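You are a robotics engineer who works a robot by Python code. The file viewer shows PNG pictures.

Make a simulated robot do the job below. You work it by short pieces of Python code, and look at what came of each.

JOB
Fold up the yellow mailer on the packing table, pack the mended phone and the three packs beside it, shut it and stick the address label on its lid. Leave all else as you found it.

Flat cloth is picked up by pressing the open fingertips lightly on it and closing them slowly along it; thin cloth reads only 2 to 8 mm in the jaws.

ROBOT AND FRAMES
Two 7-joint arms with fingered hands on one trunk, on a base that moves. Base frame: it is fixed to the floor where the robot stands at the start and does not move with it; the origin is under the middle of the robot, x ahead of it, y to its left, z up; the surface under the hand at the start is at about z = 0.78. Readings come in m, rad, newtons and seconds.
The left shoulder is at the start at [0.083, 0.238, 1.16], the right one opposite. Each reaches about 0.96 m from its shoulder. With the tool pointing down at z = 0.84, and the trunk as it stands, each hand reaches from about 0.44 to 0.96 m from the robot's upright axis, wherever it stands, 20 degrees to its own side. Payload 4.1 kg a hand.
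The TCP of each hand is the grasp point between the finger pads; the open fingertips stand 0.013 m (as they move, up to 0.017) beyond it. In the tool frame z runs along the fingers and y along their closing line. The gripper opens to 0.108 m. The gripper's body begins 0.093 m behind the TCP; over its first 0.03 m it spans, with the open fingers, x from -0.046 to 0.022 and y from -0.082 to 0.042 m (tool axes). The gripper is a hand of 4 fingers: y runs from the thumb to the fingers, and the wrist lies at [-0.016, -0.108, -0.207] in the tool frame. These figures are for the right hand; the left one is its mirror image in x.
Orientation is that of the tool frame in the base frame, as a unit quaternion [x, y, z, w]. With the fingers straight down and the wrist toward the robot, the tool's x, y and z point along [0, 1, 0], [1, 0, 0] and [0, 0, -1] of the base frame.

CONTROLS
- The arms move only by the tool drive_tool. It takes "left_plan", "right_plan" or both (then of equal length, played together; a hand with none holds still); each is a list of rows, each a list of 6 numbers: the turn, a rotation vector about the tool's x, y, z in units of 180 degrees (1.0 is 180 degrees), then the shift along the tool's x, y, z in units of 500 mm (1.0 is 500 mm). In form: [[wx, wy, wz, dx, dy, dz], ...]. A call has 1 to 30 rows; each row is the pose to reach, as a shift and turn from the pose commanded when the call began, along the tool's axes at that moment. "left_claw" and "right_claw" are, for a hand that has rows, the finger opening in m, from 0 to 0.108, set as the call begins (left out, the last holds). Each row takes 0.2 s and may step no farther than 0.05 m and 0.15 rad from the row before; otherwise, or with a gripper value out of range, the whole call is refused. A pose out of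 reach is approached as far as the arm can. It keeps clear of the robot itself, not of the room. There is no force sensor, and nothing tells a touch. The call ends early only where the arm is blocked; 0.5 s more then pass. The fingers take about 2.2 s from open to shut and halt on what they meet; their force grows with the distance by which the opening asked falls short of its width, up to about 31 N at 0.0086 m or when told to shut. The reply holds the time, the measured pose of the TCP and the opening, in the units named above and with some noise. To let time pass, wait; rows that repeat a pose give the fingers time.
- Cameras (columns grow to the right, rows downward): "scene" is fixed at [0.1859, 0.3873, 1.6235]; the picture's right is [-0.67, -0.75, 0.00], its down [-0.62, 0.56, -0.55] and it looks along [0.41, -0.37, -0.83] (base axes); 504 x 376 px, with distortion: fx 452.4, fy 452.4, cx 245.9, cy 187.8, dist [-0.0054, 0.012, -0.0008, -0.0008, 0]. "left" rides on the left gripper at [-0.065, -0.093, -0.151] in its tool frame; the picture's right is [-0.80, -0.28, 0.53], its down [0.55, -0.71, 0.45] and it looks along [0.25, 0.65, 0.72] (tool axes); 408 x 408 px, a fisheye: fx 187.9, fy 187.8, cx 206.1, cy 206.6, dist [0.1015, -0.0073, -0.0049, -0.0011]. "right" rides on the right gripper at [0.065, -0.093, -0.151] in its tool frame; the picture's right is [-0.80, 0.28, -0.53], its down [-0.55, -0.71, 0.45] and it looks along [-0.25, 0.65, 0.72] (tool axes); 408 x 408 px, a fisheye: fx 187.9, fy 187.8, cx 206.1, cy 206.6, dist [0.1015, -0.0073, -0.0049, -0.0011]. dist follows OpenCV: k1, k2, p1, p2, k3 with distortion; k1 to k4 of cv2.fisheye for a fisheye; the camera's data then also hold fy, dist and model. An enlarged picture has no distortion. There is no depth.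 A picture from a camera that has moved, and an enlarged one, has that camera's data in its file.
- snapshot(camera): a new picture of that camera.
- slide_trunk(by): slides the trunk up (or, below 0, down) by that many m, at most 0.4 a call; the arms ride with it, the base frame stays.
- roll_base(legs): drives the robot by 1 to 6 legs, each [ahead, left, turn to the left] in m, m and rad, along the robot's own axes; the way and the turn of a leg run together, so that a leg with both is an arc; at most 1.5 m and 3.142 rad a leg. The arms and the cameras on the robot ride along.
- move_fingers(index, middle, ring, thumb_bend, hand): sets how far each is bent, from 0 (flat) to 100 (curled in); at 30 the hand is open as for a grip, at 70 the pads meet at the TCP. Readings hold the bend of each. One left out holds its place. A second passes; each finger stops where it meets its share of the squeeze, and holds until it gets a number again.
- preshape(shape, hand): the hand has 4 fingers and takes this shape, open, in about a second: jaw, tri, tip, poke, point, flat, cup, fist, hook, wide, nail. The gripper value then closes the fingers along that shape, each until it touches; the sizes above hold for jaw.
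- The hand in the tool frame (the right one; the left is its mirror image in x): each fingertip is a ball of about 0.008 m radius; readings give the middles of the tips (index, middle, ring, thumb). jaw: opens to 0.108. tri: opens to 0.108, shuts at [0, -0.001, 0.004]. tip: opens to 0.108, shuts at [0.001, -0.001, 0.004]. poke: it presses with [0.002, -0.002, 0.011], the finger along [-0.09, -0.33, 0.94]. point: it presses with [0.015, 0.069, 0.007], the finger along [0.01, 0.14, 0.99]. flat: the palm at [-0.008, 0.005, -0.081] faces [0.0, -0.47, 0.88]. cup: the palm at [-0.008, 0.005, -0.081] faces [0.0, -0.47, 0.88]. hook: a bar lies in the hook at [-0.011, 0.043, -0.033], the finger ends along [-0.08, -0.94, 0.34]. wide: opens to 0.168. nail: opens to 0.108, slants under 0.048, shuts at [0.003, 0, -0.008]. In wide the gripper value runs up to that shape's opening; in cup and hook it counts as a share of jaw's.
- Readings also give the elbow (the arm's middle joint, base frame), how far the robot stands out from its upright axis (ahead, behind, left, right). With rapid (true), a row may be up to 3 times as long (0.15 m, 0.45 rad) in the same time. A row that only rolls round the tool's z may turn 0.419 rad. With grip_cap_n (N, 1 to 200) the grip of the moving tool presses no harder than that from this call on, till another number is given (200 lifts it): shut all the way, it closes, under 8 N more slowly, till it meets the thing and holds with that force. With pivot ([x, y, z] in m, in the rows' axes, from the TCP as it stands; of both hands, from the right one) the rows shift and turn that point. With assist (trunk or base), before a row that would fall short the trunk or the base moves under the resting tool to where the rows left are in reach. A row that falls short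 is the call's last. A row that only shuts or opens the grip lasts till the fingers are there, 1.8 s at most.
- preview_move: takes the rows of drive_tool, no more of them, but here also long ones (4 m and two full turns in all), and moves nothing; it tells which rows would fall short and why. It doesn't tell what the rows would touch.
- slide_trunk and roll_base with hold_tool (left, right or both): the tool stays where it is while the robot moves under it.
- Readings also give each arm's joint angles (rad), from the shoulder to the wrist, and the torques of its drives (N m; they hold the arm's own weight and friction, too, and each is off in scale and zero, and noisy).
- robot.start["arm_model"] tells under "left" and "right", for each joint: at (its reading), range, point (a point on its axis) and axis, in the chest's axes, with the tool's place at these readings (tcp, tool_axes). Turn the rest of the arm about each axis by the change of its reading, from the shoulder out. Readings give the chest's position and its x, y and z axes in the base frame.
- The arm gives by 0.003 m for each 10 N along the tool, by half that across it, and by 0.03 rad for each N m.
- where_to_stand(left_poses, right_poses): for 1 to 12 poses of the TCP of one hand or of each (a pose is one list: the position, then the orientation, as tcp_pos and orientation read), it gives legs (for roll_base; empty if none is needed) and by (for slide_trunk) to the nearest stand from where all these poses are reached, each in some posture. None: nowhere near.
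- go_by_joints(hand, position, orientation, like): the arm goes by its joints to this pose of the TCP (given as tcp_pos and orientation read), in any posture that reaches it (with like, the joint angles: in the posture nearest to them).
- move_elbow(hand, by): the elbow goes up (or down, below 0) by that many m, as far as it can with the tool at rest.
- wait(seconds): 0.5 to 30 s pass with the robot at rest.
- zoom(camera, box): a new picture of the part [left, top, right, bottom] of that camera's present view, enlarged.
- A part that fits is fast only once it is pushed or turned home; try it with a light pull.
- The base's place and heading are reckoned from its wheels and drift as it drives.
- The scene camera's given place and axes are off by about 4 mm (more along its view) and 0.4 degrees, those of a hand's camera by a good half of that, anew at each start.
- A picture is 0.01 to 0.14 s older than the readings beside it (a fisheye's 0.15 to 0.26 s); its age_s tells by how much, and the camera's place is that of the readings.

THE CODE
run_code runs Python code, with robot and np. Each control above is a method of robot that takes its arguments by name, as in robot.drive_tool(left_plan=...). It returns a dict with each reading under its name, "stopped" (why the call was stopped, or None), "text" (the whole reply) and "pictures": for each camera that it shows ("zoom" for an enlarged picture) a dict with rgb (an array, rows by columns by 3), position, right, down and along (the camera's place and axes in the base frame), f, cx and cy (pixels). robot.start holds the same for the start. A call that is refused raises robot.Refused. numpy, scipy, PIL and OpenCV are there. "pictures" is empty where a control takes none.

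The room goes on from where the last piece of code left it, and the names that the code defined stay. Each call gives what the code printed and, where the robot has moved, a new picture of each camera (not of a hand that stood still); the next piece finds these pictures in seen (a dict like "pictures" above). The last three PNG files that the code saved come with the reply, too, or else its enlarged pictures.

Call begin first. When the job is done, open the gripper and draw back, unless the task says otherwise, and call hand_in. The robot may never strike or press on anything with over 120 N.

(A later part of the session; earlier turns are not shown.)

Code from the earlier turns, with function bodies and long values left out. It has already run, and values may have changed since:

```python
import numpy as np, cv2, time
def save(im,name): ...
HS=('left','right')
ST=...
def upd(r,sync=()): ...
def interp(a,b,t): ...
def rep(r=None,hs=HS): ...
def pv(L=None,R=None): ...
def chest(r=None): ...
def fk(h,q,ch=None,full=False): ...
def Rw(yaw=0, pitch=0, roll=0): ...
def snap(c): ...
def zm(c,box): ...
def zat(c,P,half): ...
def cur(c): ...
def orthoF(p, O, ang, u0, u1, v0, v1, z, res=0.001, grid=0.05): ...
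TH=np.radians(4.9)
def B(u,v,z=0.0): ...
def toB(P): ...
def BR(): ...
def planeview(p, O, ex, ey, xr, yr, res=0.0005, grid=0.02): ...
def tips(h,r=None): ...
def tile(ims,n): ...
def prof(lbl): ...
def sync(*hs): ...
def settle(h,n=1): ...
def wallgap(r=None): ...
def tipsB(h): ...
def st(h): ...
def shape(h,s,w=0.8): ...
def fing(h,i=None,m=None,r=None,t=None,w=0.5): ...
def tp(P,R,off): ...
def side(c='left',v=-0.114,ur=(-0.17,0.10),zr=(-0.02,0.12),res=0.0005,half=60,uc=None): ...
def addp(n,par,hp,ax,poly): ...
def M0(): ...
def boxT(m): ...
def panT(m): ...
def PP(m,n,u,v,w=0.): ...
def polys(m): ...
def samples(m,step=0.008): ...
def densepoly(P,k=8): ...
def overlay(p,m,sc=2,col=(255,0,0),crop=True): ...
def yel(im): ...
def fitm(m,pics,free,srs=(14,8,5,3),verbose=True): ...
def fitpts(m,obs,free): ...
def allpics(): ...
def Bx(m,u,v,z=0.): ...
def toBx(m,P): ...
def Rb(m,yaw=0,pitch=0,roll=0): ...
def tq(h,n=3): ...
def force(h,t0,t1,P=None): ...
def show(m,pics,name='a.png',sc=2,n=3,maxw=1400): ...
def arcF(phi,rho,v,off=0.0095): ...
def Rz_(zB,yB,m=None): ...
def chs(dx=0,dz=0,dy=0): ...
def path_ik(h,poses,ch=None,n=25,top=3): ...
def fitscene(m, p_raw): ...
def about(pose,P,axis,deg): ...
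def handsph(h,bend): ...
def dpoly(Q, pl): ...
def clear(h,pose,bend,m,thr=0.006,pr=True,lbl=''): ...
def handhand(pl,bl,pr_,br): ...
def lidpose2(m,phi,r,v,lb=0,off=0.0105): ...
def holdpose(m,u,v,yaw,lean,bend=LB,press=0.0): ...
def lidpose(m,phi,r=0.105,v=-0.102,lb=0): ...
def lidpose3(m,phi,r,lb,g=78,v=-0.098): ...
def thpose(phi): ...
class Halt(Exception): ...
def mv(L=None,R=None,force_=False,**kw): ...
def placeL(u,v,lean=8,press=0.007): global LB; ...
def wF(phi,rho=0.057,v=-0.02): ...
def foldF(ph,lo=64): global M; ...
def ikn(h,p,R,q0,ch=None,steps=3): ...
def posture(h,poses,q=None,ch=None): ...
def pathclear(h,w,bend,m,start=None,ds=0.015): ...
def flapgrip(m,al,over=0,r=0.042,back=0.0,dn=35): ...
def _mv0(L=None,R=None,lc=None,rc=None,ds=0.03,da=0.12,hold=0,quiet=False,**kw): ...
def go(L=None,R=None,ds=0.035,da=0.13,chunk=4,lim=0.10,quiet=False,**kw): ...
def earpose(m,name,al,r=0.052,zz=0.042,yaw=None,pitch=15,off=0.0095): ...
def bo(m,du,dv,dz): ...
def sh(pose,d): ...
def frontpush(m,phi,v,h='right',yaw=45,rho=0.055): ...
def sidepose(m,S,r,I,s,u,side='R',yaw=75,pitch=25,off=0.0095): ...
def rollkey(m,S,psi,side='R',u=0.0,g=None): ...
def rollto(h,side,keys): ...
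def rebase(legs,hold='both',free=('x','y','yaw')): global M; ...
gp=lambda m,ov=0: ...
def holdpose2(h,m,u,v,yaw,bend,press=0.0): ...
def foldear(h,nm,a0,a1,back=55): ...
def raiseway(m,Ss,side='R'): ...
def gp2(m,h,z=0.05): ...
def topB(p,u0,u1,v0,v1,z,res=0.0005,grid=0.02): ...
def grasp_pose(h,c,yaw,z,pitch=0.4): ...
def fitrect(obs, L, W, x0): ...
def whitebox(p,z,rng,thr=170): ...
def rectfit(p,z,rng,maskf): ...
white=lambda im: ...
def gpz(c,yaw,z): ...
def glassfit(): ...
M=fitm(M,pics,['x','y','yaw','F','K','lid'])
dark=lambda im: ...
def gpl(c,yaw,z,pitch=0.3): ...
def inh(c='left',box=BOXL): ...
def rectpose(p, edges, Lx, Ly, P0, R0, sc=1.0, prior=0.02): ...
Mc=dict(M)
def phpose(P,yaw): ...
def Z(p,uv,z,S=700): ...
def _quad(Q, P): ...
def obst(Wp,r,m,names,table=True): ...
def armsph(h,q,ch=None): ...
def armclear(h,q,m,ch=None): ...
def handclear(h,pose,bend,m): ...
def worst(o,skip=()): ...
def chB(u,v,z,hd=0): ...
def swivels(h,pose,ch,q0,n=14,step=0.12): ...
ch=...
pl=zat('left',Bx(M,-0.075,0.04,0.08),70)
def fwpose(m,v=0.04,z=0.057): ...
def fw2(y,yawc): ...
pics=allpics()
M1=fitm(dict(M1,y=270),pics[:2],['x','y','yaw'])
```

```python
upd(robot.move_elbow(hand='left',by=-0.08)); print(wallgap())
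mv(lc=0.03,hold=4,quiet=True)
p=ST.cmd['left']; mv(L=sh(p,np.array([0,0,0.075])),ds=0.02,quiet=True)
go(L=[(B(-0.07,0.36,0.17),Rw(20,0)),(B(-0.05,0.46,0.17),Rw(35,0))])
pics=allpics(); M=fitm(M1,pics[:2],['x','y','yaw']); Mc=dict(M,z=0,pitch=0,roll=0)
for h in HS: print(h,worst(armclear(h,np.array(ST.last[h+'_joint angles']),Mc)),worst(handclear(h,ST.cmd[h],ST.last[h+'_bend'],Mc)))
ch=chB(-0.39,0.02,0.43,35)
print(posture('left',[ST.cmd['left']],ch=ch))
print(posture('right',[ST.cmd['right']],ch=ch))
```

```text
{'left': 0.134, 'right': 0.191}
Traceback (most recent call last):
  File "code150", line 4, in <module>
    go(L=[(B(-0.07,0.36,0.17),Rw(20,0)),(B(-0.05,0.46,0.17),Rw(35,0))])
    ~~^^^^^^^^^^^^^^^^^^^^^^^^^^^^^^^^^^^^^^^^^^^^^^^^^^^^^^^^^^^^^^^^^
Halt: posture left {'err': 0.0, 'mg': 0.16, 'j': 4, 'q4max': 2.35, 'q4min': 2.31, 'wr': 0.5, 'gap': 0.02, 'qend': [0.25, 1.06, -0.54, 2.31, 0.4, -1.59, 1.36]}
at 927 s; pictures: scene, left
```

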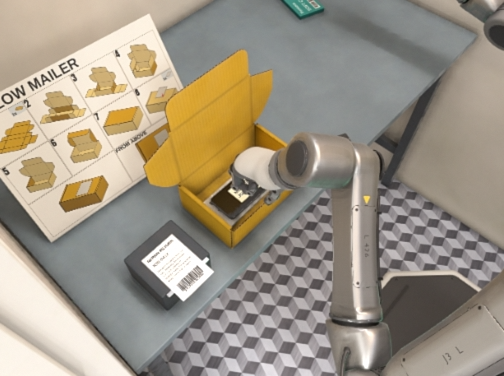

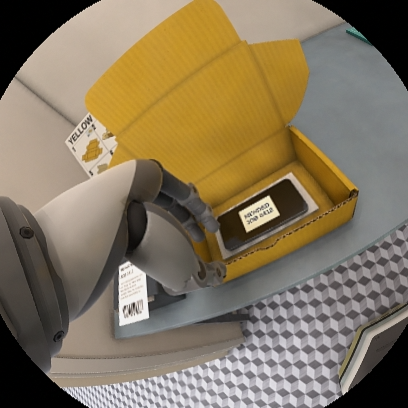

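```python
rep(None,['left']); print(wallgap())
upd(robot.move_elbow(hand='left',by=-0.08)); rep(None,['left']); print(wallgap())
W=[(B(-0.04,0.34,0.136),Rw(20,-3)),(B(-0.02,0.46,0.136),Rw(35,-3))]
print(pathclear('left',W,[59,59,95,58],dict(M1,z=0,pitch=0,roll=0)))
go(L=W,chunk=2)
pics=allpics(); M=fitm(M1,pics[:2],['x','y','yaw']); Mc=dict(M,z=0,pitch=0,roll=0)
for h in HS: print(h,worst(armclear(h,np.array(ST.last[h+'_joint angles']),Mc)),worst(handclear(h,ST.cmd[h],ST.last[h+'_bend'],Mc)))
ch=chB(-0.39,0.02,0.43,35)
print(posture('left',[ST.cmd['left']],ch=ch))
print(posture('right',[ST.cmd['right']],ch=ch))
```

```text
left p [0.5062 0.0519 0.9177] err_mm [-3.2 -0.9  1.7] ang 0.6 open 0.0308 q [ 0.09  0.64 -0.38  2.36  0.22 -1.61  0.77] elb [0.13 0.19 0.96]
{'left': 0.122, 'right': 0.191}
left p [0.5068 0.0508 0.9177] err_mm [-2.6 -2.   1.7] ang 0.7 open 0.0308 q [ 0.09  0.1  -0.05  2.32  0.   -1.76  0.19] elb [0.15 0.01 0.9 ]
{'left': 0.302, 'right': 0.191}
(99, None)
left p [0.5629 0.2041 0.9179] err_mm [-0.5  1.4  1.9] ang 0.5 open 0.0308 q [ 0.26  0.3   0.11  1.96 -0.03 -1.74  0.55] elb [0.21 0.09 0.93]
wallgap {'left': 0.228, 'right': 0.191}
{'x': -9.1, 'y': 271.6, 'yaw': -0.3} n 276 med 0.49
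left (154, 'box', 'wrist') (51, 'disp', 'iT')
right (183, 'rwall', 'wrist') (166, 'table', 'tT')
{'err': 0.0, 'mg': 0.05, 'j': 6, 'q4max': 2.13, 'q4min': 2.13, 'wr': 0.49, 'gap': 0.27, 'qend': [0.41, -0.01, -0.29, 2.13, -0.11, -1.96, 0.35]}
{'err': 0.0, 'mg': 0.09, 'j': 4, 'q4max': 2.42, 'q4min': 2.42, 'wr': 0.61, 'gap': 0.09, 'qend': [-0.54, 0.65, 0.81, 2.42, 1.21, -1.07, -0.11]}
at 932 s; pictures: scene, left
```

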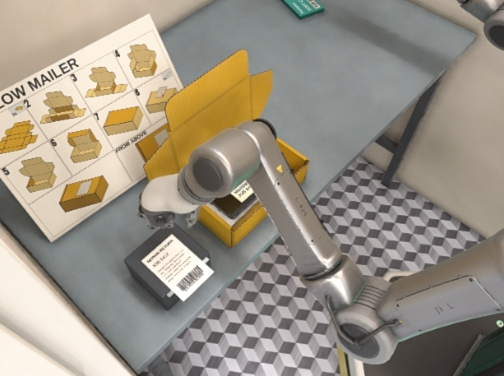

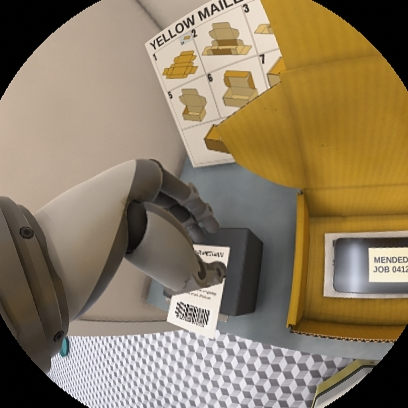

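```python
PL=(B(0.02,0.53,0.18),Rw(45,25))
print(pathclear('left',[PL],[59,59,95,58],Mc), handclear('left',PL,[59,59,95,58],Mc))
print(posture('left',[PL],ch=chB(-0.39,0.02,0.43,35)))
go(L=PL,chunk=2)
def basenow():
    x,y,h=ST.last['robot x, y, heading']; return np.r_[toB([x,y,0.78])[:2],np.degrees(h-TH)]
def legto(u,v,hd):
    b=basenow(); d=np.array([u,v])-b[:2]; t=np.radians(hd-b[2]); ph=np.radians(b[2])+t/2; k=1 if abs(t)<1e-4 else (t/2)/np.sin(t/2)
    return [float(k*(d[0]*np.cos(ph)+d[1]*np.sin(ph))),float(k*(-d[0]*np.sin(ph)+d[1]*np.cos(ph))),float(t)]
print(basenow())
lg=legto(-0.50,0.022,16); print(lg)
for h in HS: print(posture(h,[ST.cmd[h]],ch=chB(-0.50,0.022,0.494,16)))
r=upd(robot.roll_base(legs=[lg],hold_tool='both')); print(r['stopped'],basenow()); sync('left','right'); rep(); print(wallgap())
```

```text
(99, None) {'board': (213, 'iT'), 'strut': (328, 'cam'), 'back': (502, 'iM'), 'rwall': (955, 'cam'), 'lwall': (119, 'mP'), 'disp': (87, 'tT'), 'table': (159, 'tT'), 'box': (94, 'iT')}
{'err': 0.0, 'mg': 0.41, 'j': 4, 'q4max': 2.1, 'q4min': 2.1, 'wr': 0.47, 'gap': 0.25, 'qend': [0.34, 0.08, -0.35, 2.1, -0.4, -1.47, 0.53]}
left p [0.5976 0.2762 0.9587] err_mm [ 0.3  0.3 -1.3] ang 0.6 open 0.0308 q [ 0.19  0.32  0.07  1.9  -0.43 -1.32  0.78] elb [0.18 0.09 0.93]
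wallgap {'left': 0.22, 'right': 0.191}
[-0.5922  0.0245 -0.259 ]
[0.09127327073110571, -0.015120285667321409, 0.2837738136668149]
{'err': 0.0, 'mg': 0.58, 'j': 4, 'q4max': 1.94, 'q4min': 1.94, 'wr': 0.54, 'gap': 0.23, 'qend': [0.24, 0.21, -0.16, 1.94, -0.46, -1.31, 0.72]}
{'err': 0.0, 'mg': 0.58, 'j': 4, 'q4max': 1.94, 'q4min': 1.94, 'wr': 0.7, 'gap': 0.15, 'qend': [0.17, 0.59, 0.27, 1.94, 1.0, -1.16, -0.33]}
None [-0.4958  0.0251 16.013 ]
left p [0.597  0.2777 0.96  ] err_mm [0. 0. 0.] ang 0.0 open 0.0308 q [ 0.22  0.2  -0.17  1.97 -0.47 -1.32  0.72] elb [0.19 0.08 0.92]
right p [ 0.86   -0.4533  0.9794] err_mm [0. 0. 0.] ang 0.0 open 0.0962 q [ 0.15  0.56  0.3   1.97  0.99 -1.19 -0.34] elb [ 0.43 -0.63  0.96]
{'left': 0.233, 'right': 0.164}
at 937 s; pictures: scene, left
```

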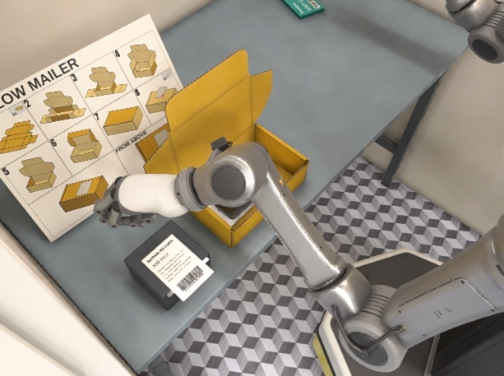

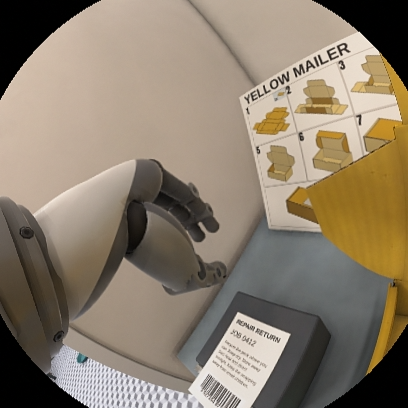

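```python
PR=(B(0.33,-0.27,0.14),Rw(60,8))
print(posture('right',[PR]),posture('right',[PR],ch=chB(-0.39,0.02,0.44,35)))
go(R=PR,chunk=2)
r=upd(robot.roll_base(legs=[legto(-0.395,0.02,34)],hold_tool='both')); print(r['stopped'],basenow()); sync('left','right')
r=upd(robot.slide_trunk(by=-0.05,hold_tool='both')); sync('left','right'); rep(); print(wallgap(),toB(chest()[0]))
for h in HS: print(h,worst(armclear(h,np.array(ST.last[h+'_joint angles']),Mc)),worst(handclear(h,ST.cmd[h],ST.last[h+'_bend'],Mc)))
pics=allpics(); M2=fitm(M,pics[1:],['x','y','yaw']); show(M2,pics)
```

```text
{'err': 0.0, 'mg': 0.65, 'j': 6, 'q4max': 1.05, 'q4min': 1.05, 'wr': 0.88, 'gap': 0.17, 'qend': [0.64, 0.78, 0.03, 1.05, 1.3, -1.35, -0.95]} {'err': 0.0, 'mg': 0.57, 'j': 6, 'q4max': 1.78, 'q4min': 1.78, 'wr': 0.79, 'gap': 0.11, 'qend': [-0.18, 0.9, 0.67, 1.78, 1.44, -1.44, -0.64]}
right p [ 0.9763 -0.4928  0.9207] err_mm [1.8 1.9 0.7] ang 0.2 open 0.0962 q [ 0.64  0.77  0.05  1.08  1.28 -1.36 -0.94] elb [ 0.58 -0.61  1.09]
wallgap {'left': 0.232, 'right': 0.173}
None [-0.3946  0.0191 34.0611]
left p [0.5984 0.2773 0.9603] err_mm [0. 0. 0.] ang 0.0 open 0.0308 q [ 0.31  0.11 -0.37  2.1  -0.42 -1.44  0.58] elb [0.23 0.07 0.87]
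right p [ 0.9751 -0.4927  0.9186] err_mm [0. 0. 0.] ang 0.0 open 0.0962 q [-0.16  0.91  0.64  1.77  1.44 -1.42 -0.65] elb [ 0.61 -0.67  1.01]
{'left': 0.246, 'right': 0.112} [-0.3922  0.0218  0.4445]
left (128, 'box', 'fore') (87, 'disp', 'tT')
right (115, 'rwall', 'elbow') (120, 'table', 'tT')
{'x': -5.2, 'y': 276.5, 'yaw': 0.8} n 234 med 0.42
at 945 s; pictures: scene, right, a.png
```

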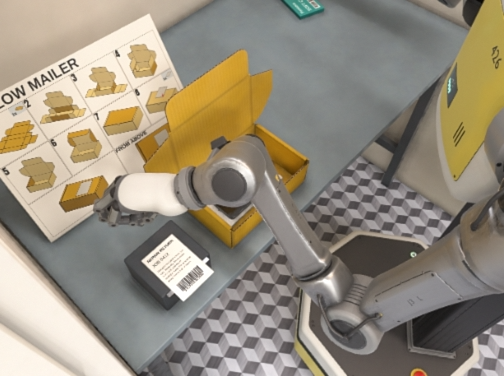

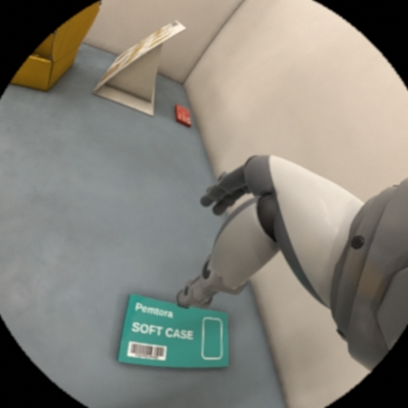

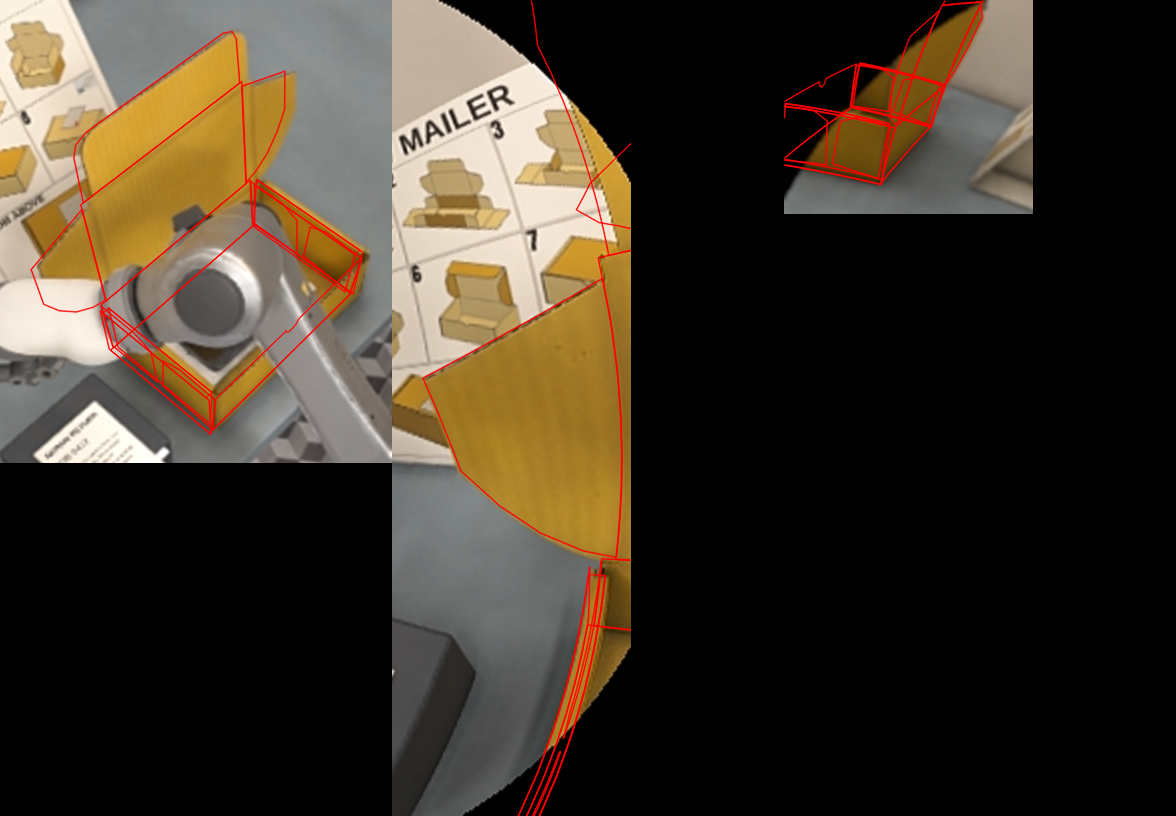

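```python
M=M2; Mc=dict(M,z=0,pitch=0,roll=0)
z2=zat('right',B(0.366,-0.36,0.01),75)
teal=lambda im:(im[...,1]>im[...,0]+35)|(im.min(2)>165)
c,y,im=rectfit(z2,0.012,(0.25,0.49,-0.46,-0.26),teal)
pr=snap('right')
z1=zat('right',B(0.48,0.3,0.02),34)
save(tile([im,topB(pr,0.2,0.62,-0.5,0.0,0.0,res=0.001),cv2.resize(z1['rgb'],(500,500))],3),'a.png')
```

```text
centre [ 0.3636 -0.3544] yaw 72.5 size 0.1707 0.0886
at 945 s; pictures: a.png
```

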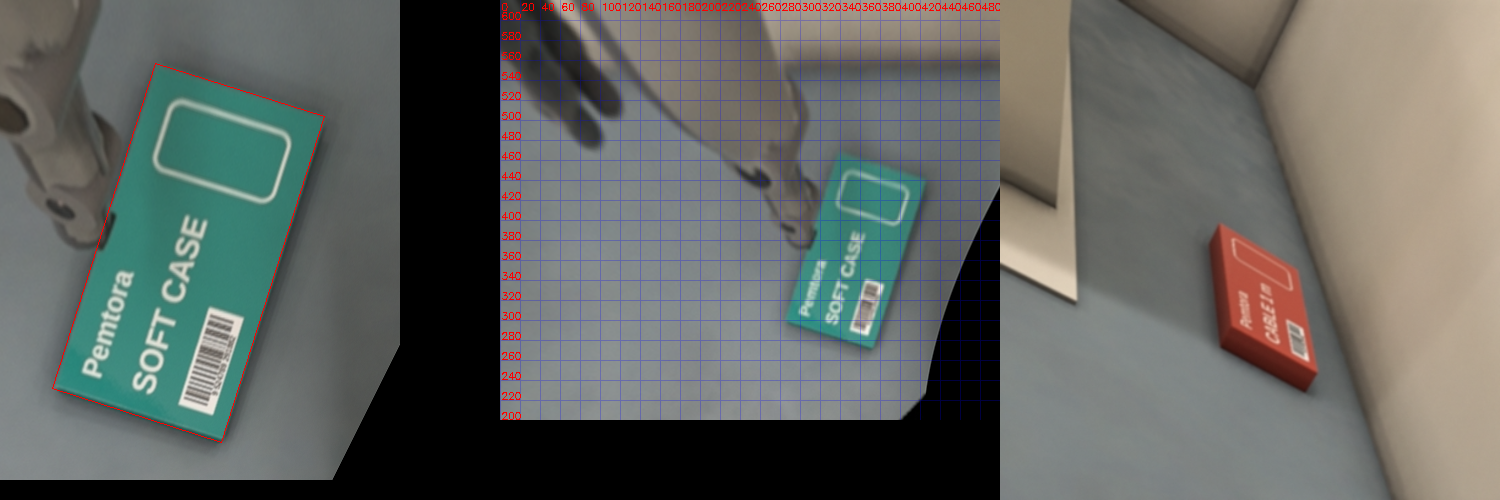

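```python
def gpr(c,yaw,z,pitch=0.6): R=Rw(yaw,pitch); return (B(c[0],c[1],z)+R[:,0]*0.003,R)
cS=c.copy(); yS=y
upd(robot.move_elbow(hand='right',by=-0.04))
go(R=[gpr(cS,yS,0.09),gpr(cS,yS,0.04)],chunk=2,rc=0.107,grip_cap_n=15,hold=1); settle('right'); st('right')
print(worst(armclear('right',np.array(ST.last['right_joint angles']),Mc)),handclear('right',ST.cmd['right'],ST.last['right_bend'],Mc))
z2=zat('right',B(cS[0],cS[1],0.01),100)
save(tile([cv2.resize(z2['rgb'],(600,600)),topB(z2,0.25,0.49,-0.46,-0.26,0.012,res=0.0004)],2),'a.png')
```

```text
right p [ 1.0153 -0.5766  0.819 ] err_mm [ 3.1 -1.3 -1. ] ang 0.1 open 0.1048 q [ 0.07  0.92  0.6   1.2   1.32 -1.62 -1.23] elb [ 0.67 -0.62  1.01]
wallgap {'left': 0.244, 'right': 0.156}
right tcpB [ 358.6 -352.2   40.8] err [-2.1  1.3  0.8] ang 0.3 tips [[367.3, -293.0, 37.2], [386.2, -297.2, 36.8], [381.6, -367.8, 101.0], [347.1, -411.9, 38.2]] bend [31.0, 30.0, 95.0, 32.0] op 0.1048
(69, 'rwall', 'wrist') {'board': (513, 'iM'), 'strut': (579, 'iT'), 'back': (142, 'palm'), 'rwall': (84, 'fore'), 'lwall': (971, 'iT'), 'disp': (813, 'iT'), 'table': (28, 'tT'), 'box': (492, 'iM')}
at 950 s; pictures: scene, right, a.png
```

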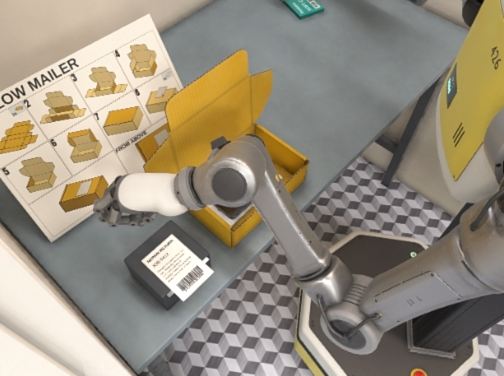

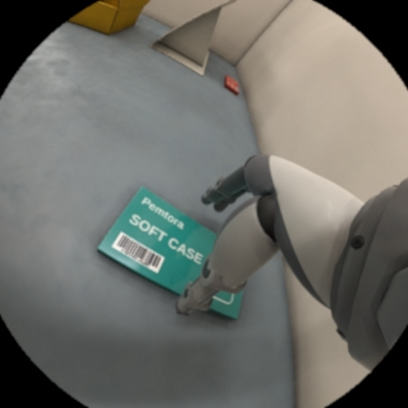

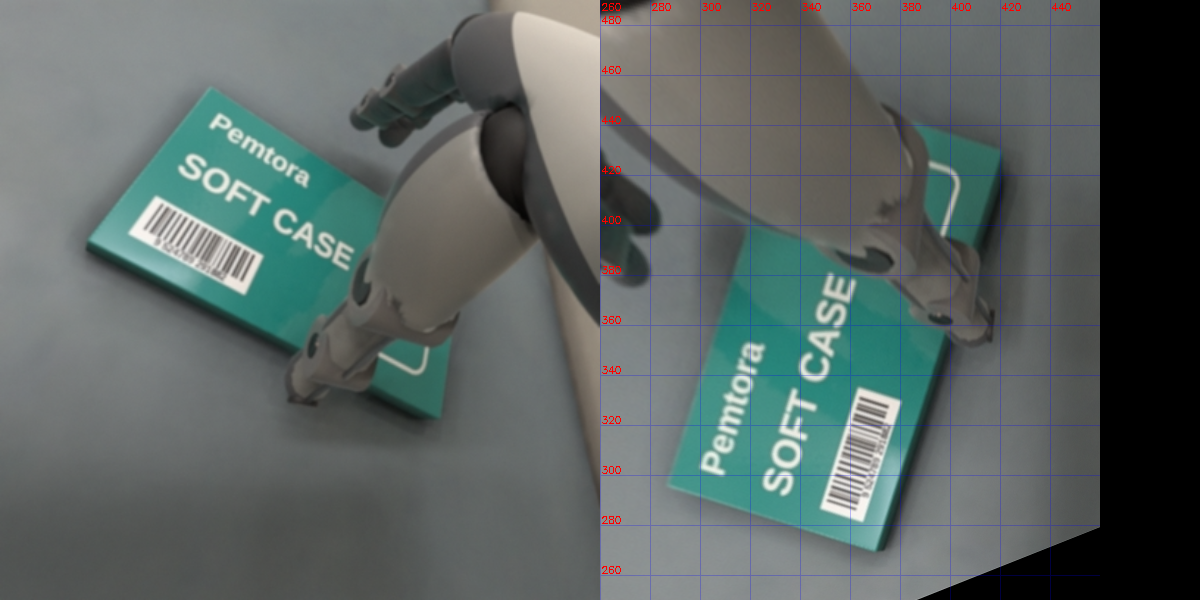

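```python
cS=np.array([0.3645,-0.3545])
mv(R=[gpr(cS,yS,0.0112)],ds=0.007,quiet=True,hold=1); st('right')
mv(rc=0.0,grip_cap_n=14,hold=2,quiet=True); st('right')
mv(R=[gpr(cS,yS,0.026)],ds=0.005,quiet=True); st('right')
BOXR=[80,150,290,360]
a0=zm('right',BOXR); upd(robot.wait(seconds=2)); a1=zm('right',BOXR); st('right')
g=[cv2.cvtColor(cv2.resize(a['rgb'],(600,600)),cv2.COLOR_RGB2GRAY) for a in (a0,a1,a1)]
save(np.dstack(g),'a.png')
```

```text
right tcpB [ 359.9 -351.3   12.9] err [-1.7  2.3  1.7] ang 0.2 tips [[368.5, -292.1, 9.3], [387.5, -296.3, 8.8], [383.2, -367.0, 73.0], [348.4, -411.0, 10.2]] bend [31.0, 30.0, 95.0, 32.0] op 0.1048
right tcpB [ 359.9 -351.6   12.6] err [-1.8  2.   1.4] ang 0.2 tips [[368.7, -295.0, 7.9], [383.3, -306.7, 8.9], [383.0, -367.3, 72.7], [350.0, -402.1, 7.8]] bend [32.0, 39.0, 95.0, 36.0] op 0.0933
right tcpB [ 359.4 -352.3   26.7] err [-2.2  1.3  0.7] ang 0.2 tips [[366.8, -299.8, 21.2], [382.8, -307.2, 24.0], [383.9, -366.5, 96.9], [350.0, -399.8, 23.3]] bend [34.0, 39.0, 100.0, 38.0] op 0.0916
right tcpB [ 359.6 -352.2   26.7] err [-2.   1.4  0.7] ang 0.2 tips [[367.0, -299.7, 21.2], [383.5, -307.3, 23.1], [383.2, -365.4, 97.1], [350.8, -399.3, 22.5]] bend [34.0, 39.0, 100.0, 38.0] op 0.0908
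at 956 s; pictures: scene, right, a.png
```

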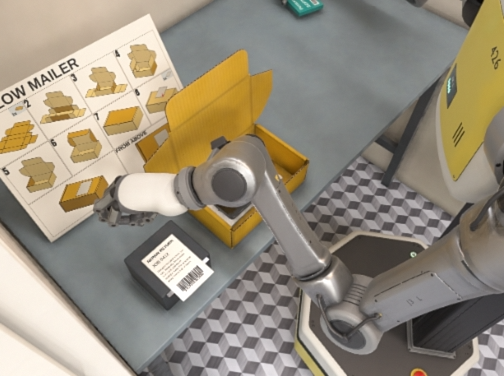

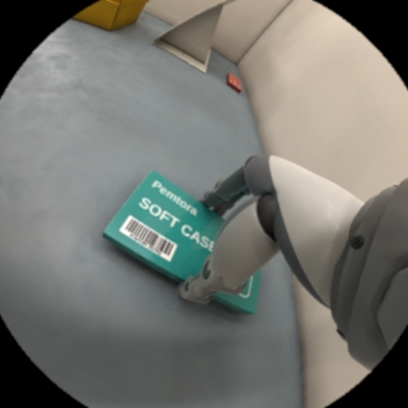

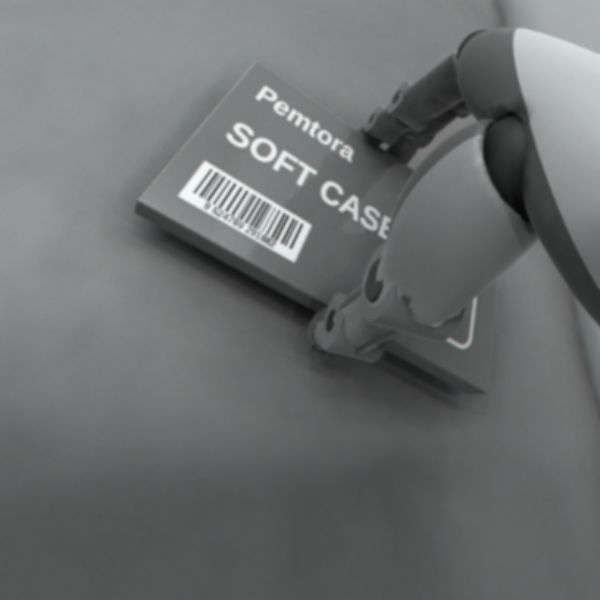

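```python
W=[gpr((0.27,-0.30),50,0.026),gpr((0.16,-0.27),25,0.026)]
print(posture('right',[interp(ST.cmd['right'],W[0],t) for t in np.linspace(0,1,5)]+[interp(W[0],W[1],t) for t in np.linspace(0,1,5)]))
go(R=W,chunk=3,ds=0.02,da=0.09); st('right')
a2=zm('right',BOXR)
g=[cv2.cvtColor(cv2.resize(a['rgb'],(600,600)),cv2.COLOR_RGB2GRAY) for a in (a0,a2,a2)]
save(np.dstack(g),'a.png')
```

```text
{'err': 0.0001, 'mg': 0.22, 'j': 4, 'q4max': 2.29, 'q4min': 1.16, 'wr': 0.58, 'gap': 0.12, 'qend': [-0.3, 0.19, 0.73, 2.29, 0.64, -1.54, -0.31]}
right p [ 0.8004 -0.5064  0.8082] err_mm [-3.2  0.2  2.2] ang 0.3 open 0.0907 q [-0.36  0.22  0.7   2.31  0.67 -1.5  -0.26] elb [ 0.4  -0.56  0.87]
wallgap {'left': 0.247, 'right': 0.24}
right tcpB [ 155.6 -266.8   28.2] err [-3.1  0.5  2.2] ang 0.3 tips [[197.9, -236.7, 21.6], [204.0, -253.9, 23.1], [161.8, -293.0, 98.7], [114.1, -292.6, 24.3]] bend [34.0, 39.0, 100.0, 39.0] op 0.0907
at 960 s; pictures: scene, right, a.png
```

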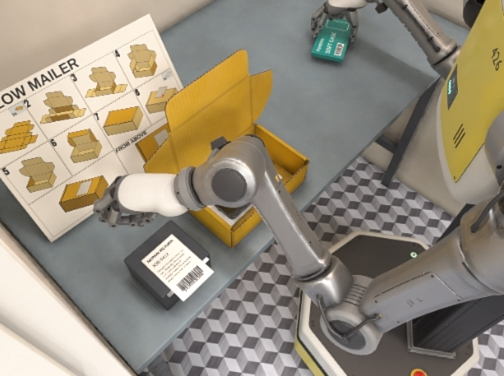

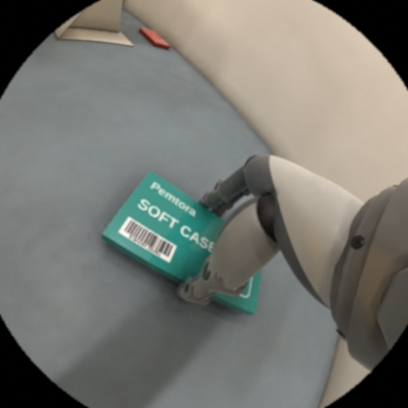

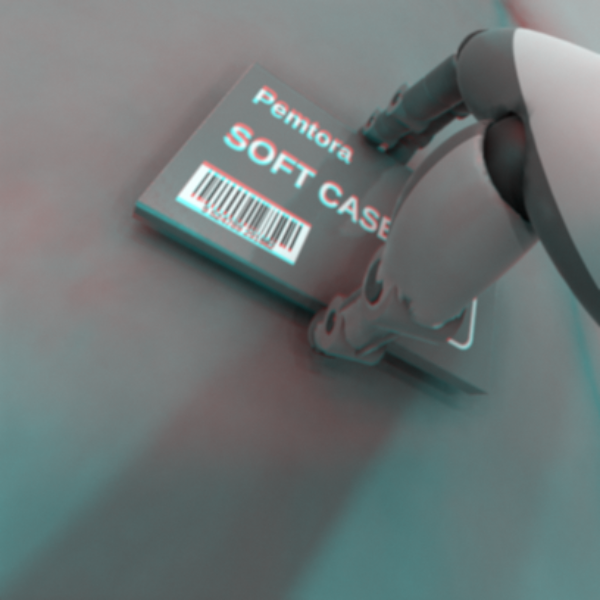

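```python
print(armclear('right',np.array(ST.last['right_joint angles']),Mc))
upd(robot.move_elbow(hand='right',by=0.03)); print(wallgap())
mv(R=[gpr((0.162,-0.27),25,0.0118)],ds=0.005,quiet=True,hold=1); st('right')
mv(rc=0.106,hold=4,quiet=True); st('right')
mv(R=[gpr((0.175,-0.265),25,0.05)],ds=0.012,quiet=True,force_=True)
W=[(B(0.27,-0.17,0.10),Rw(15,0,15)),(B(0.38,-0.03,0.10),Rw(0,0,35))]
print(posture('right',[interp(ST.cmd['right'],W[0],t) for t in np.linspace(0,1,5)]+[interp(W[0],W[1],t) for t in np.linspace(0,1,5)]))
```

```text
{'board': (504, 'wrist'), 'strut': (592, 'wrist'), 'back': (441, 'wrist'), 'rwall': (200, 'wrist'), 'lwall': (763, 'upper'), 'disp': (635, 'upper'), 'table': (74, 'fore'), 'box': (361, 'wrist')}
{'left': 0.246, 'right': 0.19}
right tcpB [ 156.9 -266.1   13.3] err [-3.8  1.2  1.5] ang 0.3 tips [[199.9, -234.5, 6.4], [205.3, -253.1, 8.1], [163.4, -292.3, 83.7], [115.5, -292.0, 9.5]] bend [34.0, 39.0, 100.0, 39.0] op 0.0908
right tcpB [ 156.9 -266.1   13.5] err [-3.8  1.2  1.7] ang 0.1 tips [[204.1, -233.2, 9.6], [215.5, -251.0, 10.4], [160.9, -293.7, 73.3], [105.7, -297.9, 10.9]] bend [32.0, 31.0, 95.0, 31.0] op 0.1046
{'err': 0.0001, 'mg': 0.21, 'j': 4, 'q4max': 2.31, 'q4min': 1.88, 'wr': 0.59, 'gap': 0.04, 'qend': [0.04, 1.04, -0.21, 1.88, 0.68, -0.8, 1.32]}
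at 966 s; pictures: scene, right
```

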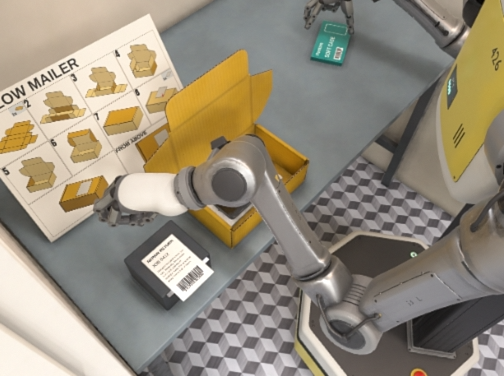

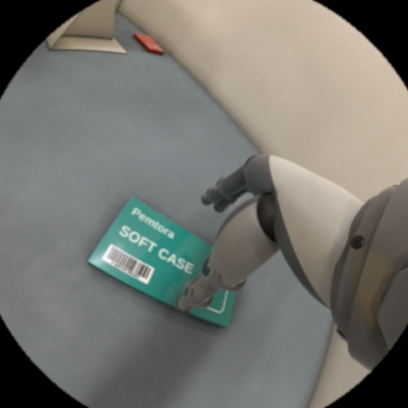

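```python
W=[(B(0.30,-0.2,0.06),Rw(20,0,0)),(B(0.40,-0.04,0.07),Rw(10,0,15)),(B(0.44,0.10,0.07),Rw(0,0,35))]
D=[ST.cmd['right']]
for a,b in zip([D[0]]+W,W): D+=[interp(a,b,t) for t in np.linspace(0.2,1,5)]
print(posture('right',D))
for w in W:
    go(R=w,chunk=3,force_=True,quiet=True); rep(None,['right']); print(wallgap(),worst(armclear('right',np.array(ST.last['right_joint angles']),Mc)))
shape('right','tip'); mv(rc=0.075,hold=4,quiet=True); st('right'); print(ST.last['right_fingertips'])
z1=zat('right',B(0.49,0.29,0.01),55)
save(cv2.resize(z1['rgb'],(800,800)),'a.png')
```

```text
{'err': 0.0, 'mg': 0.21, 'j': 4, 'q4max': 2.31, 'q4min': 1.55, 'wr': 0.59, 'gap': 0.05, 'qend': [0.37, 0.64, -0.19, 1.55, 0.52, -0.95, 1.1]}
right p [ 0.9356 -0.4261  0.845 ] err_mm [-3.   1.4  5. ] ang 0.2 open 0.1046 q [-0.08  0.5   0.44  2.08  0.53 -1.5   0.09] elb [ 0.55 -0.57  0.89]
{'left': 0.248, 'right': 0.22} (43, 'table', 'elbow')
right p [ 1.0231 -0.2575  0.852 ] err_mm [-1.5  2.1  2. ] ang 0.4 open 0.1046 q [ 0.3   0.41  0.31  1.75  0.39 -1.45  0.36] elb [ 0.64 -0.43  0.9 ]
{'left': 0.248, 'right': 0.344} (54, 'table', 'elbow')
right p [ 1.0493 -0.1154  0.854 ] err_mm [-3.2  1.3  4. ] ang 0.2 open 0.1046 q [ 0.46  0.22  0.33  1.56  0.3  -1.22  0.59] elb [ 0.64 -0.34  0.91]
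{'left': 0.248, 'right': 0.442} (61, 'table', 'upper')
right tcpB [437.  101.4  73.8] err [-3.   1.4  3.8] ang 0.3 tips [[480.6, 105.0, 69.5], [432.9, 64.4, 110.4], [429.6, 45.3, 107.8], [392.8, 98.7, 68.6]] bend [42.0, 93.0, 95.0, 42.0] op 0.0754
[[0.0003, 0.0436, 0.0057], [-0.0096, -0.004, -0.0512], [-0.0267, -0.0074, -0.0599], [-0.005, -0.0442, 0.0026]]
at 975 s; pictures: scene, right, a.png
```

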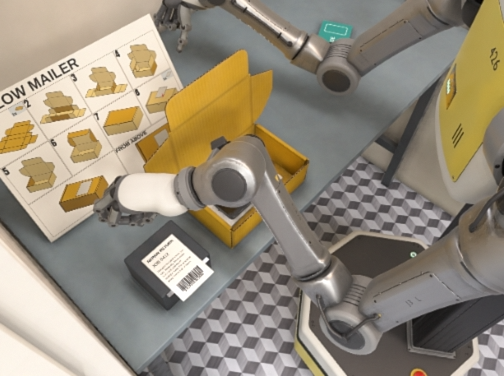

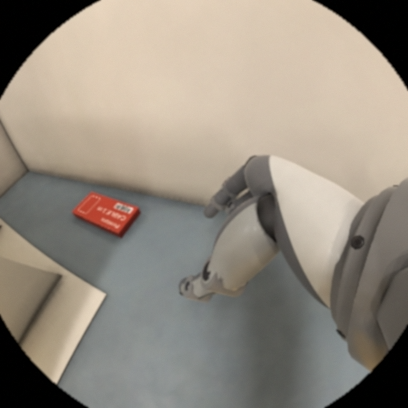

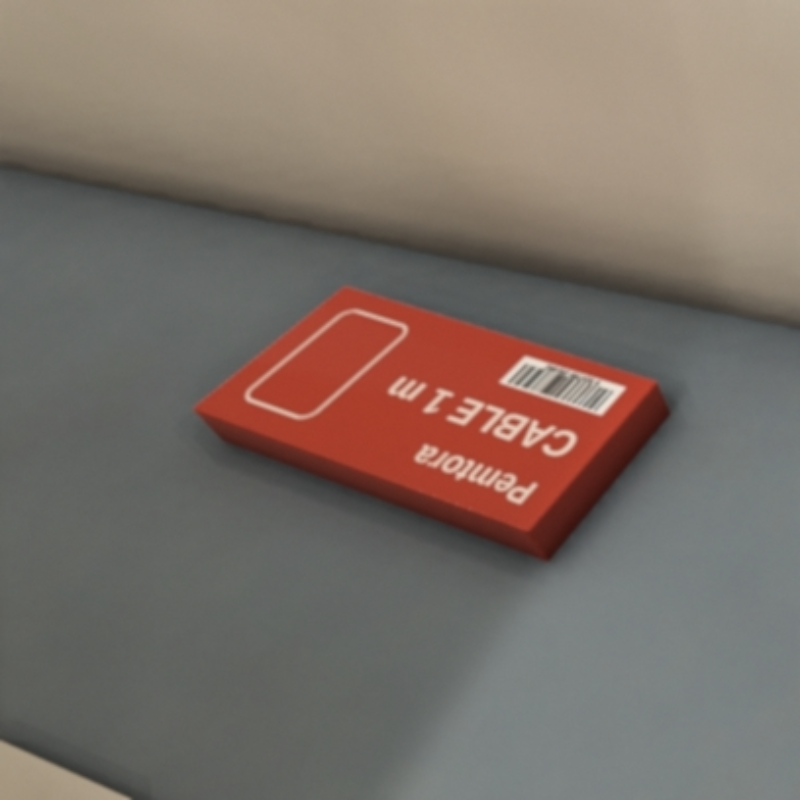

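```python
print('bottom',Z(z1,[(222,442),(550,561),(672,411)],0,800).tolist())
for t in (0.013,0.015,0.017): print('top',t,Z(z1,[(194,410),(529,530),(657,379),(346,287)],t,800).tolist())
print('wall',Z(z1,[(0,165),(400,248),(795,327)],0,800).tolist())
pr=snap('right')
save(tile([topB(pr,0.15,0.6,0.05,0.5,0.0,res=0.0006)],1),'a.png')
```

```text
bottom [[0.4608, 0.3564, 0.0], [0.4517, 0.2382, 0.0], [0.5076, 0.234, 0.0]]
top 0.013 [[0.4617, 0.3576, 0.013], [0.4523, 0.2394, 0.013], [0.5083, 0.2353, 0.013], [0.5171, 0.353, 0.013]]
top 0.015 [[0.4606, 0.355, 0.015], [0.4514, 0.2378, 0.015], [0.5068, 0.2338, 0.015], [0.5155, 0.3504, 0.015]]
top 0.017 [[0.4596, 0.3523, 0.017], [0.4504, 0.2363, 0.017], [0.5053, 0.2322, 0.017], [0.5139, 0.3478, 0.017]]
wall [[0.5498, 0.553, 0.0], [0.5494, 0.3661, 0.0], [0.5503, 0.214, 0.0]]
at 975 s; pictures: a.png
```

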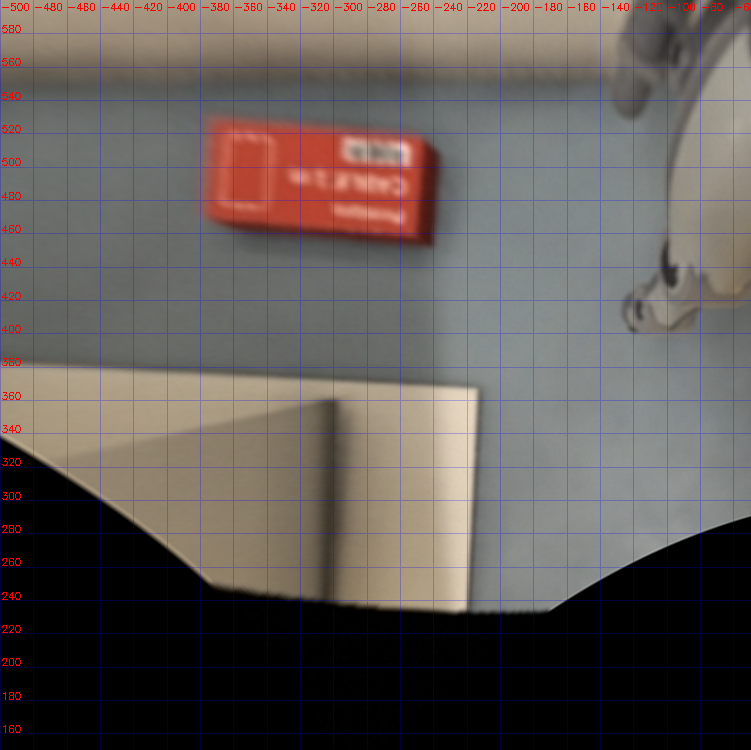

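```python
WALLU=0.550
def gc(u,v,z,yaw=-4.3,roll=40): return tp(B(u,v,z),Rw(yaw,0,roll),[-0.0023,0,0.0042])
upd(robot.move_elbow(hand='right',by=0.05)); rep(None,['right'])
W=[gc(0.472,0.18,0.045),gc(0.4816,0.261,0.035),gc(0.4816,0.261,0.0095)]
print(posture('right',[interp(ST.cmd['right'],W[0],0.5)]+W))
for w in W: print(handclear('right',w,[42,93,95,42],Mc))
mv(R=W[0],ds=0.02,quiet=True); settle('right'); st('right'); print(armclear('right',np.array(ST.last['right_joint angles']),Mc)); rep(None,['right'])
pv(R=W[1:])
```

```text
right p [ 1.0493 -0.1156  0.8536] err_mm [-3.2  1.1  3.6] ang 0.1 open 0.0753 q [ 0.75 -0.08  0.91  1.51  0.02 -1.32  0.1 ] elb [ 0.62 -0.2   0.95]
{'err': 0.0, 'mg': 0.37, 'j': 2, 'q4max': 1.36, 'q4min': 0.9, 'wr': 0.74, 'gap': 0.54, 'qend': [0.76, 0.07, 0.38, 0.9, 0.07, -0.73, 0.7]}
{'board': (71, 'cam'), 'strut': (120, 'tT'), 'back': (18, 'iM'), 'rwall': (589, 'fore'), 'lwall': (492, 'iT'), 'disp': (467, 'cam'), 'table': (36, 'tT'), 'box': (217, 'fore')}
{'board': (50, 'fore'), 'strut': (67, 'cam'), 'back': (8, 'iM'), 'rwall': (670, 'fore'), 'lwall': (411, 'iT'), 'disp': (424, 'cam'), 'table': (26, 'tT'), 'box': (220, 'fore')}
{'board': (60, 'fore'), 'strut': (64, 'tT'), 'back': (8, 'iM'), 'rwall': (670, 'fore'), 'lwall': (411, 'iT'), 'disp': (417, 'cam'), 'table': (0, 'tT'), 'box': (222, 'fore')}
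right tcpB [471.7 180.8  49.8] err [-0.3  1.7  0.1] ang 0.6 tips [[515.4, 181.3, 45.5], [464.7, 140.6, 82.5], [459.8, 122.3, 78.0], [427.4, 182.1, 44.7]] bend [42.0, 93.0, 95.0, 42.0] op 0.0753
{'board': (96, 'wrist'), 'strut': (179, 'wrist'), 'back': (142, 'wrist'), 'rwall': (411, 'upper'), 'lwall': (570, 'wrist'), 'disp': (350, 'elbow'), 'table': (98, 'elbow'), 'box': (6, 'fore')}
right p [ 1.0771 -0.0335  0.8298] err_mm [-0.4  1.7  0.1] ang 0.6 open 0.0753 q [ 0.71 -0.02  0.66  1.26  0.08 -1.02  0.42] elb [ 0.63 -0.22  0.95]
every row is in reach
right fingertips at the last pose, as now bent (base frame): [[1.123, 0.053, 0.791], [1.076, 0.008, 0.827], [1.073, -0.011, 0.823], [1.034, 0.047, 0.789]]
at 979 s; pictures: scene, right
```

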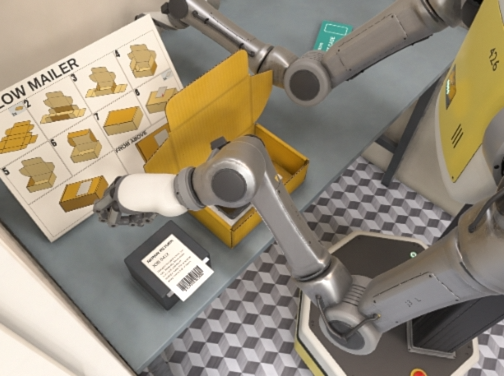

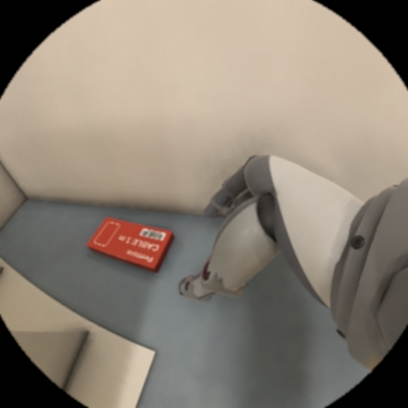

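```python
r=upd(robot.move_elbow(hand='right',by=-0.06)); print(r['text'][:200]); rep(None,['right'])
q=np.array(ST.last['right_joint angles']); print(armclear('right',q,Mc))
for w in W[1:]:
    q,e=ikn('right',w[0],w[1],q); print(np.round(q,2),armclear('right',q,Mc))
for q in swivels('right',W[2],None,q,n=6,step=0.2): print(np.round(q,2),toB(fk('right',q,None,True)[2][3]).round(3),worst(armclear('right',q,Mc)))
```

```text
time_s: 979.7
left_tcp_pos: [0.599, 0.2769, 0.9592]
left_orientation: [0.332, 0.918, 0.204, 0.075]
left_opening: 0.0308
left_shape: tri
left_bend: [59.0, 59.0, 95.0, 58.0]
left_fingertips: [[-0.0092, 
right p [ 1.0779 -0.0337  0.8292] err_mm [ 0.4  1.5 -0.5] ang 0.6 open 0.0753 q [ 0.62  0.09  0.41  1.27  0.17 -0.99  0.62] elb [ 0.64 -0.27  0.93]
{'board': (94, 'wrist'), 'strut': (177, 'wrist'), 'back': (139, 'wrist'), 'rwall': (410, 'upper'), 'lwall': (569, 'wrist'), 'disp': (390, 'elbow'), 'table': (85, 'upper'), 'box': (37, 'fore')}
[ 0.76  0.06  0.38  0.99  0.06 -0.81  0.71] {'board': (32, 'wrist'), 'strut': (97, 'wrist'), 'back': (124, 'wrist'), 'rwall': (412, 'upper'), 'lwall': (488, 'wrist'), 'disp': (347, 'fore'), 'table': (119, 'fore'), 'box': (5, 'fore')}
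[ 0.76  0.07  0.38  0.91  0.07 -0.74  0.7 ] {'board': (42, 'wrist'), 'strut': (97, 'wrist'), 'back': (124, 'wrist'), 'rwall': (412, 'upper'), 'lwall': (488, 'wrist'), 'disp': (347, 'fore'), 'table': (105, 'wrist'), 'box': (6, 'fore')}
[ 0.69  0.44 -0.47  0.97  0.33 -0.61  1.39] [ 0.091 -0.078  0.195] (47, 'board', 'wrist')
[ 0.68  0.37 -0.33  0.96  0.3  -0.64  1.27] [ 0.08  -0.064  0.187] (46, 'board', 'wrist')
[ 0.68  0.31 -0.2   0.95  0.27 -0.67  1.15] [ 0.069 -0.047  0.181] (44, 'board', 'wrist')
[ 0.68  0.24 -0.06  0.94  0.22 -0.69  1.03] [ 0.06  -0.029  0.177] (43, 'board', 'wrist')
[ 0.7   0.18  0.09  0.93  0.18 -0.71  0.92] [ 0.051 -0.01   0.177] (33, 'box', 'fore')
[ 0.72  0.12  0.23  0.92  0.12 -0.73  0.81] [0.044 0.009 0.18 ] (18, 'box', 'fore')
[ 0.76  0.07  0.38  0.91  0.07 -0.74  0.7 ] [0.039 0.028 0.185] (6, 'box', 'fore')
[ 0.8   0.02  0.52  0.9   0.02 -0.74  0.6 ] [0.035 0.046 0.193] (-2, 'box', 'fore')
[ 0.84 -0.02  0.67  0.89 -0.04 -0.75  0.49] [0.033 0.062 0.203] (-4, 'box', 'fore')
[ 0.89 -0.06  0.82  0.88 -0.1  -0.74  0.4 ] [0.033 0.078 0.215] (-4, 'box', 'fore')
[ 0.95 -0.08  0.98  0.87 -0.15 -0.74  0.3 ] [0.034 0.091 0.229] (-3, 'box', 'fore')
[ 1.01 -0.1   1.13  0.85 -0.21 -0.73  0.2 ] [0.036 0.103 0.243] (0, 'box', 'elbow')
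[ 1.07 -0.1   1.29  0.84 -0.27 -0.71  0.11] [0.041 0.112 0.259] (4, 'box', 'elbow')
at 980 s; pictures: scene
```

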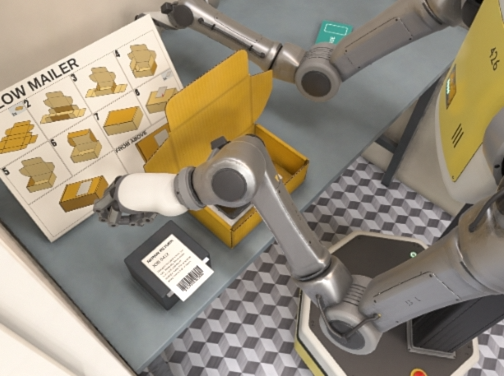

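```python
r=upd(robot.move_elbow(hand='right',by=-0.06)); print(r['text'][-200:]); rep(None,['right'])
q=np.array(ST.last['right_joint angles']); print(worst(armclear('right',q,Mc)))
for q_ in swivels('right',ST.cmd['right'],None,q,n=4,step=0.2): print(np.round(q_,2),toB(fk('right',q_,None,True)[2][3]).round(3),worst(armclear('right',q_,Mc)))
for w in W[1:]:
    q,e=ikn('right',w[0],w[1],q); print(np.round(q,2),worst(armclear('right',q,Mc)))
```

```text
eading: [0.2277, -0.2686, 0.68]
stands out: [0.857, 0.289, 0.331, 0.453]
chest position: [0.23, -0.2631, 1.2235]
chest axes: [[0.7782, 0.628, -0.0039], [-0.628, 0.7782, 0.0004], [0.0033, 0.0022, 1.0]]
right p [ 1.0777 -0.0332  0.8292] err_mm [ 0.2  2.  -0.5] ang 0.5 open 0.0753 q [ 0.56  0.19  0.23  1.28  0.24 -0.95  0.77] elb [ 0.66 -0.3   0.92]
(65, 'box', 'fore')
[ 0.52  0.52 -0.28  1.29  0.4  -0.79  1.24] [ 0.072 -0.148  0.172] (98, 'table', 'elbow')
[ 0.52  0.44 -0.15  1.29  0.37 -0.84  1.12] [ 0.06  -0.126  0.16 ] (88, 'table', 'elbow')
[ 0.52  0.36 -0.02  1.28  0.33 -0.88  1.  ] [ 0.049 -0.102  0.152] (83, 'table', 'elbow')
[ 0.54  0.27  0.1   1.27  0.29 -0.92  0.88] [ 0.039 -0.076  0.147] (81, 'table', 'elbow')
[ 0.57  0.2   0.23  1.26  0.24 -0.95  0.77] [ 0.03  -0.049  0.147] (66, 'box', 'fore')
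[ 0.61  0.12  0.36  1.26  0.19 -0.97  0.65] [ 0.024 -0.023  0.15 ] (45, 'box', 'fore')
[ 0.65  0.06  0.5   1.25  0.14 -0.99  0.54] [0.019 0.003 0.157] (26, 'box', 'fore')
[ 0.71  0.    0.63  1.24  0.08 -1.01  0.44] [0.016 0.028 0.167] (10, 'box', 'fore')
[ 0.77 -0.05  0.77  1.23  0.03 -1.02  0.33] [0.015 0.051 0.18 ] (-2, 'box', 'fore')
[ 0.72  0.14  0.2   1.    0.13 -0.8   0.85] (21, 'box', 'fore')
[ 0.72  0.14  0.19  0.92  0.14 -0.72  0.84] (21, 'box', 'fore')
at 981 s; pictures: scene
```

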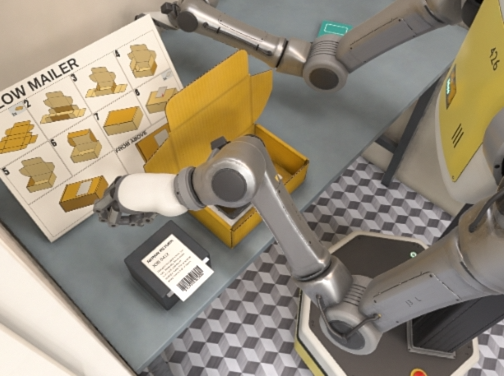

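```python
def ac(h='right',m=None): return worst(armclear(h,np.array(ST.last[h+'_joint angles']),m or Mc))
mv(R=gc(0.478,0.225,0.04),ds=0.015,quiet=True); print(ac())
upd(robot.move_elbow(hand='right',by=-0.04)); print(ac())
mv(R=gc(0.4816,0.261,0.028),ds=0.015,quiet=True); settle('right'); print(ac()); st('right'); rep(None,['right'])
z1=zat('right',B(0.49,0.28,0.02),70)
save(tile([cv2.resize(z1['rgb'],(700,700)),topB(z1,0.41,0.57,0.2,0.38,0.014,res=0.0003,grid=0.01)],2),'a.png')
```

```text
(51, 'box', 'fore')
(50, 'box', 'fore')
(32, 'board', 'wrist')
right tcpB [480.8 260.9  33. ] err [-0.7  0.8  0.3] ang 0.2 tips [[524.6, 261.4, 28.7], [473.9, 221.1, 66.2], [469.0, 202.7, 61.9], [436.6, 262.1, 27.9]] bend [42.0, 93.0, 95.0, 42.0] op 0.0753
right p [1.0794 0.0471 0.813 ] err_mm [-0.8  0.8  0.3] ang 0.2 open 0.0753 q [ 0.68  0.21  0.03  1.03  0.18 -0.78  0.98] elb [ 0.68 -0.27  0.96]
at 984 s; pictures: scene, right, a.png
```

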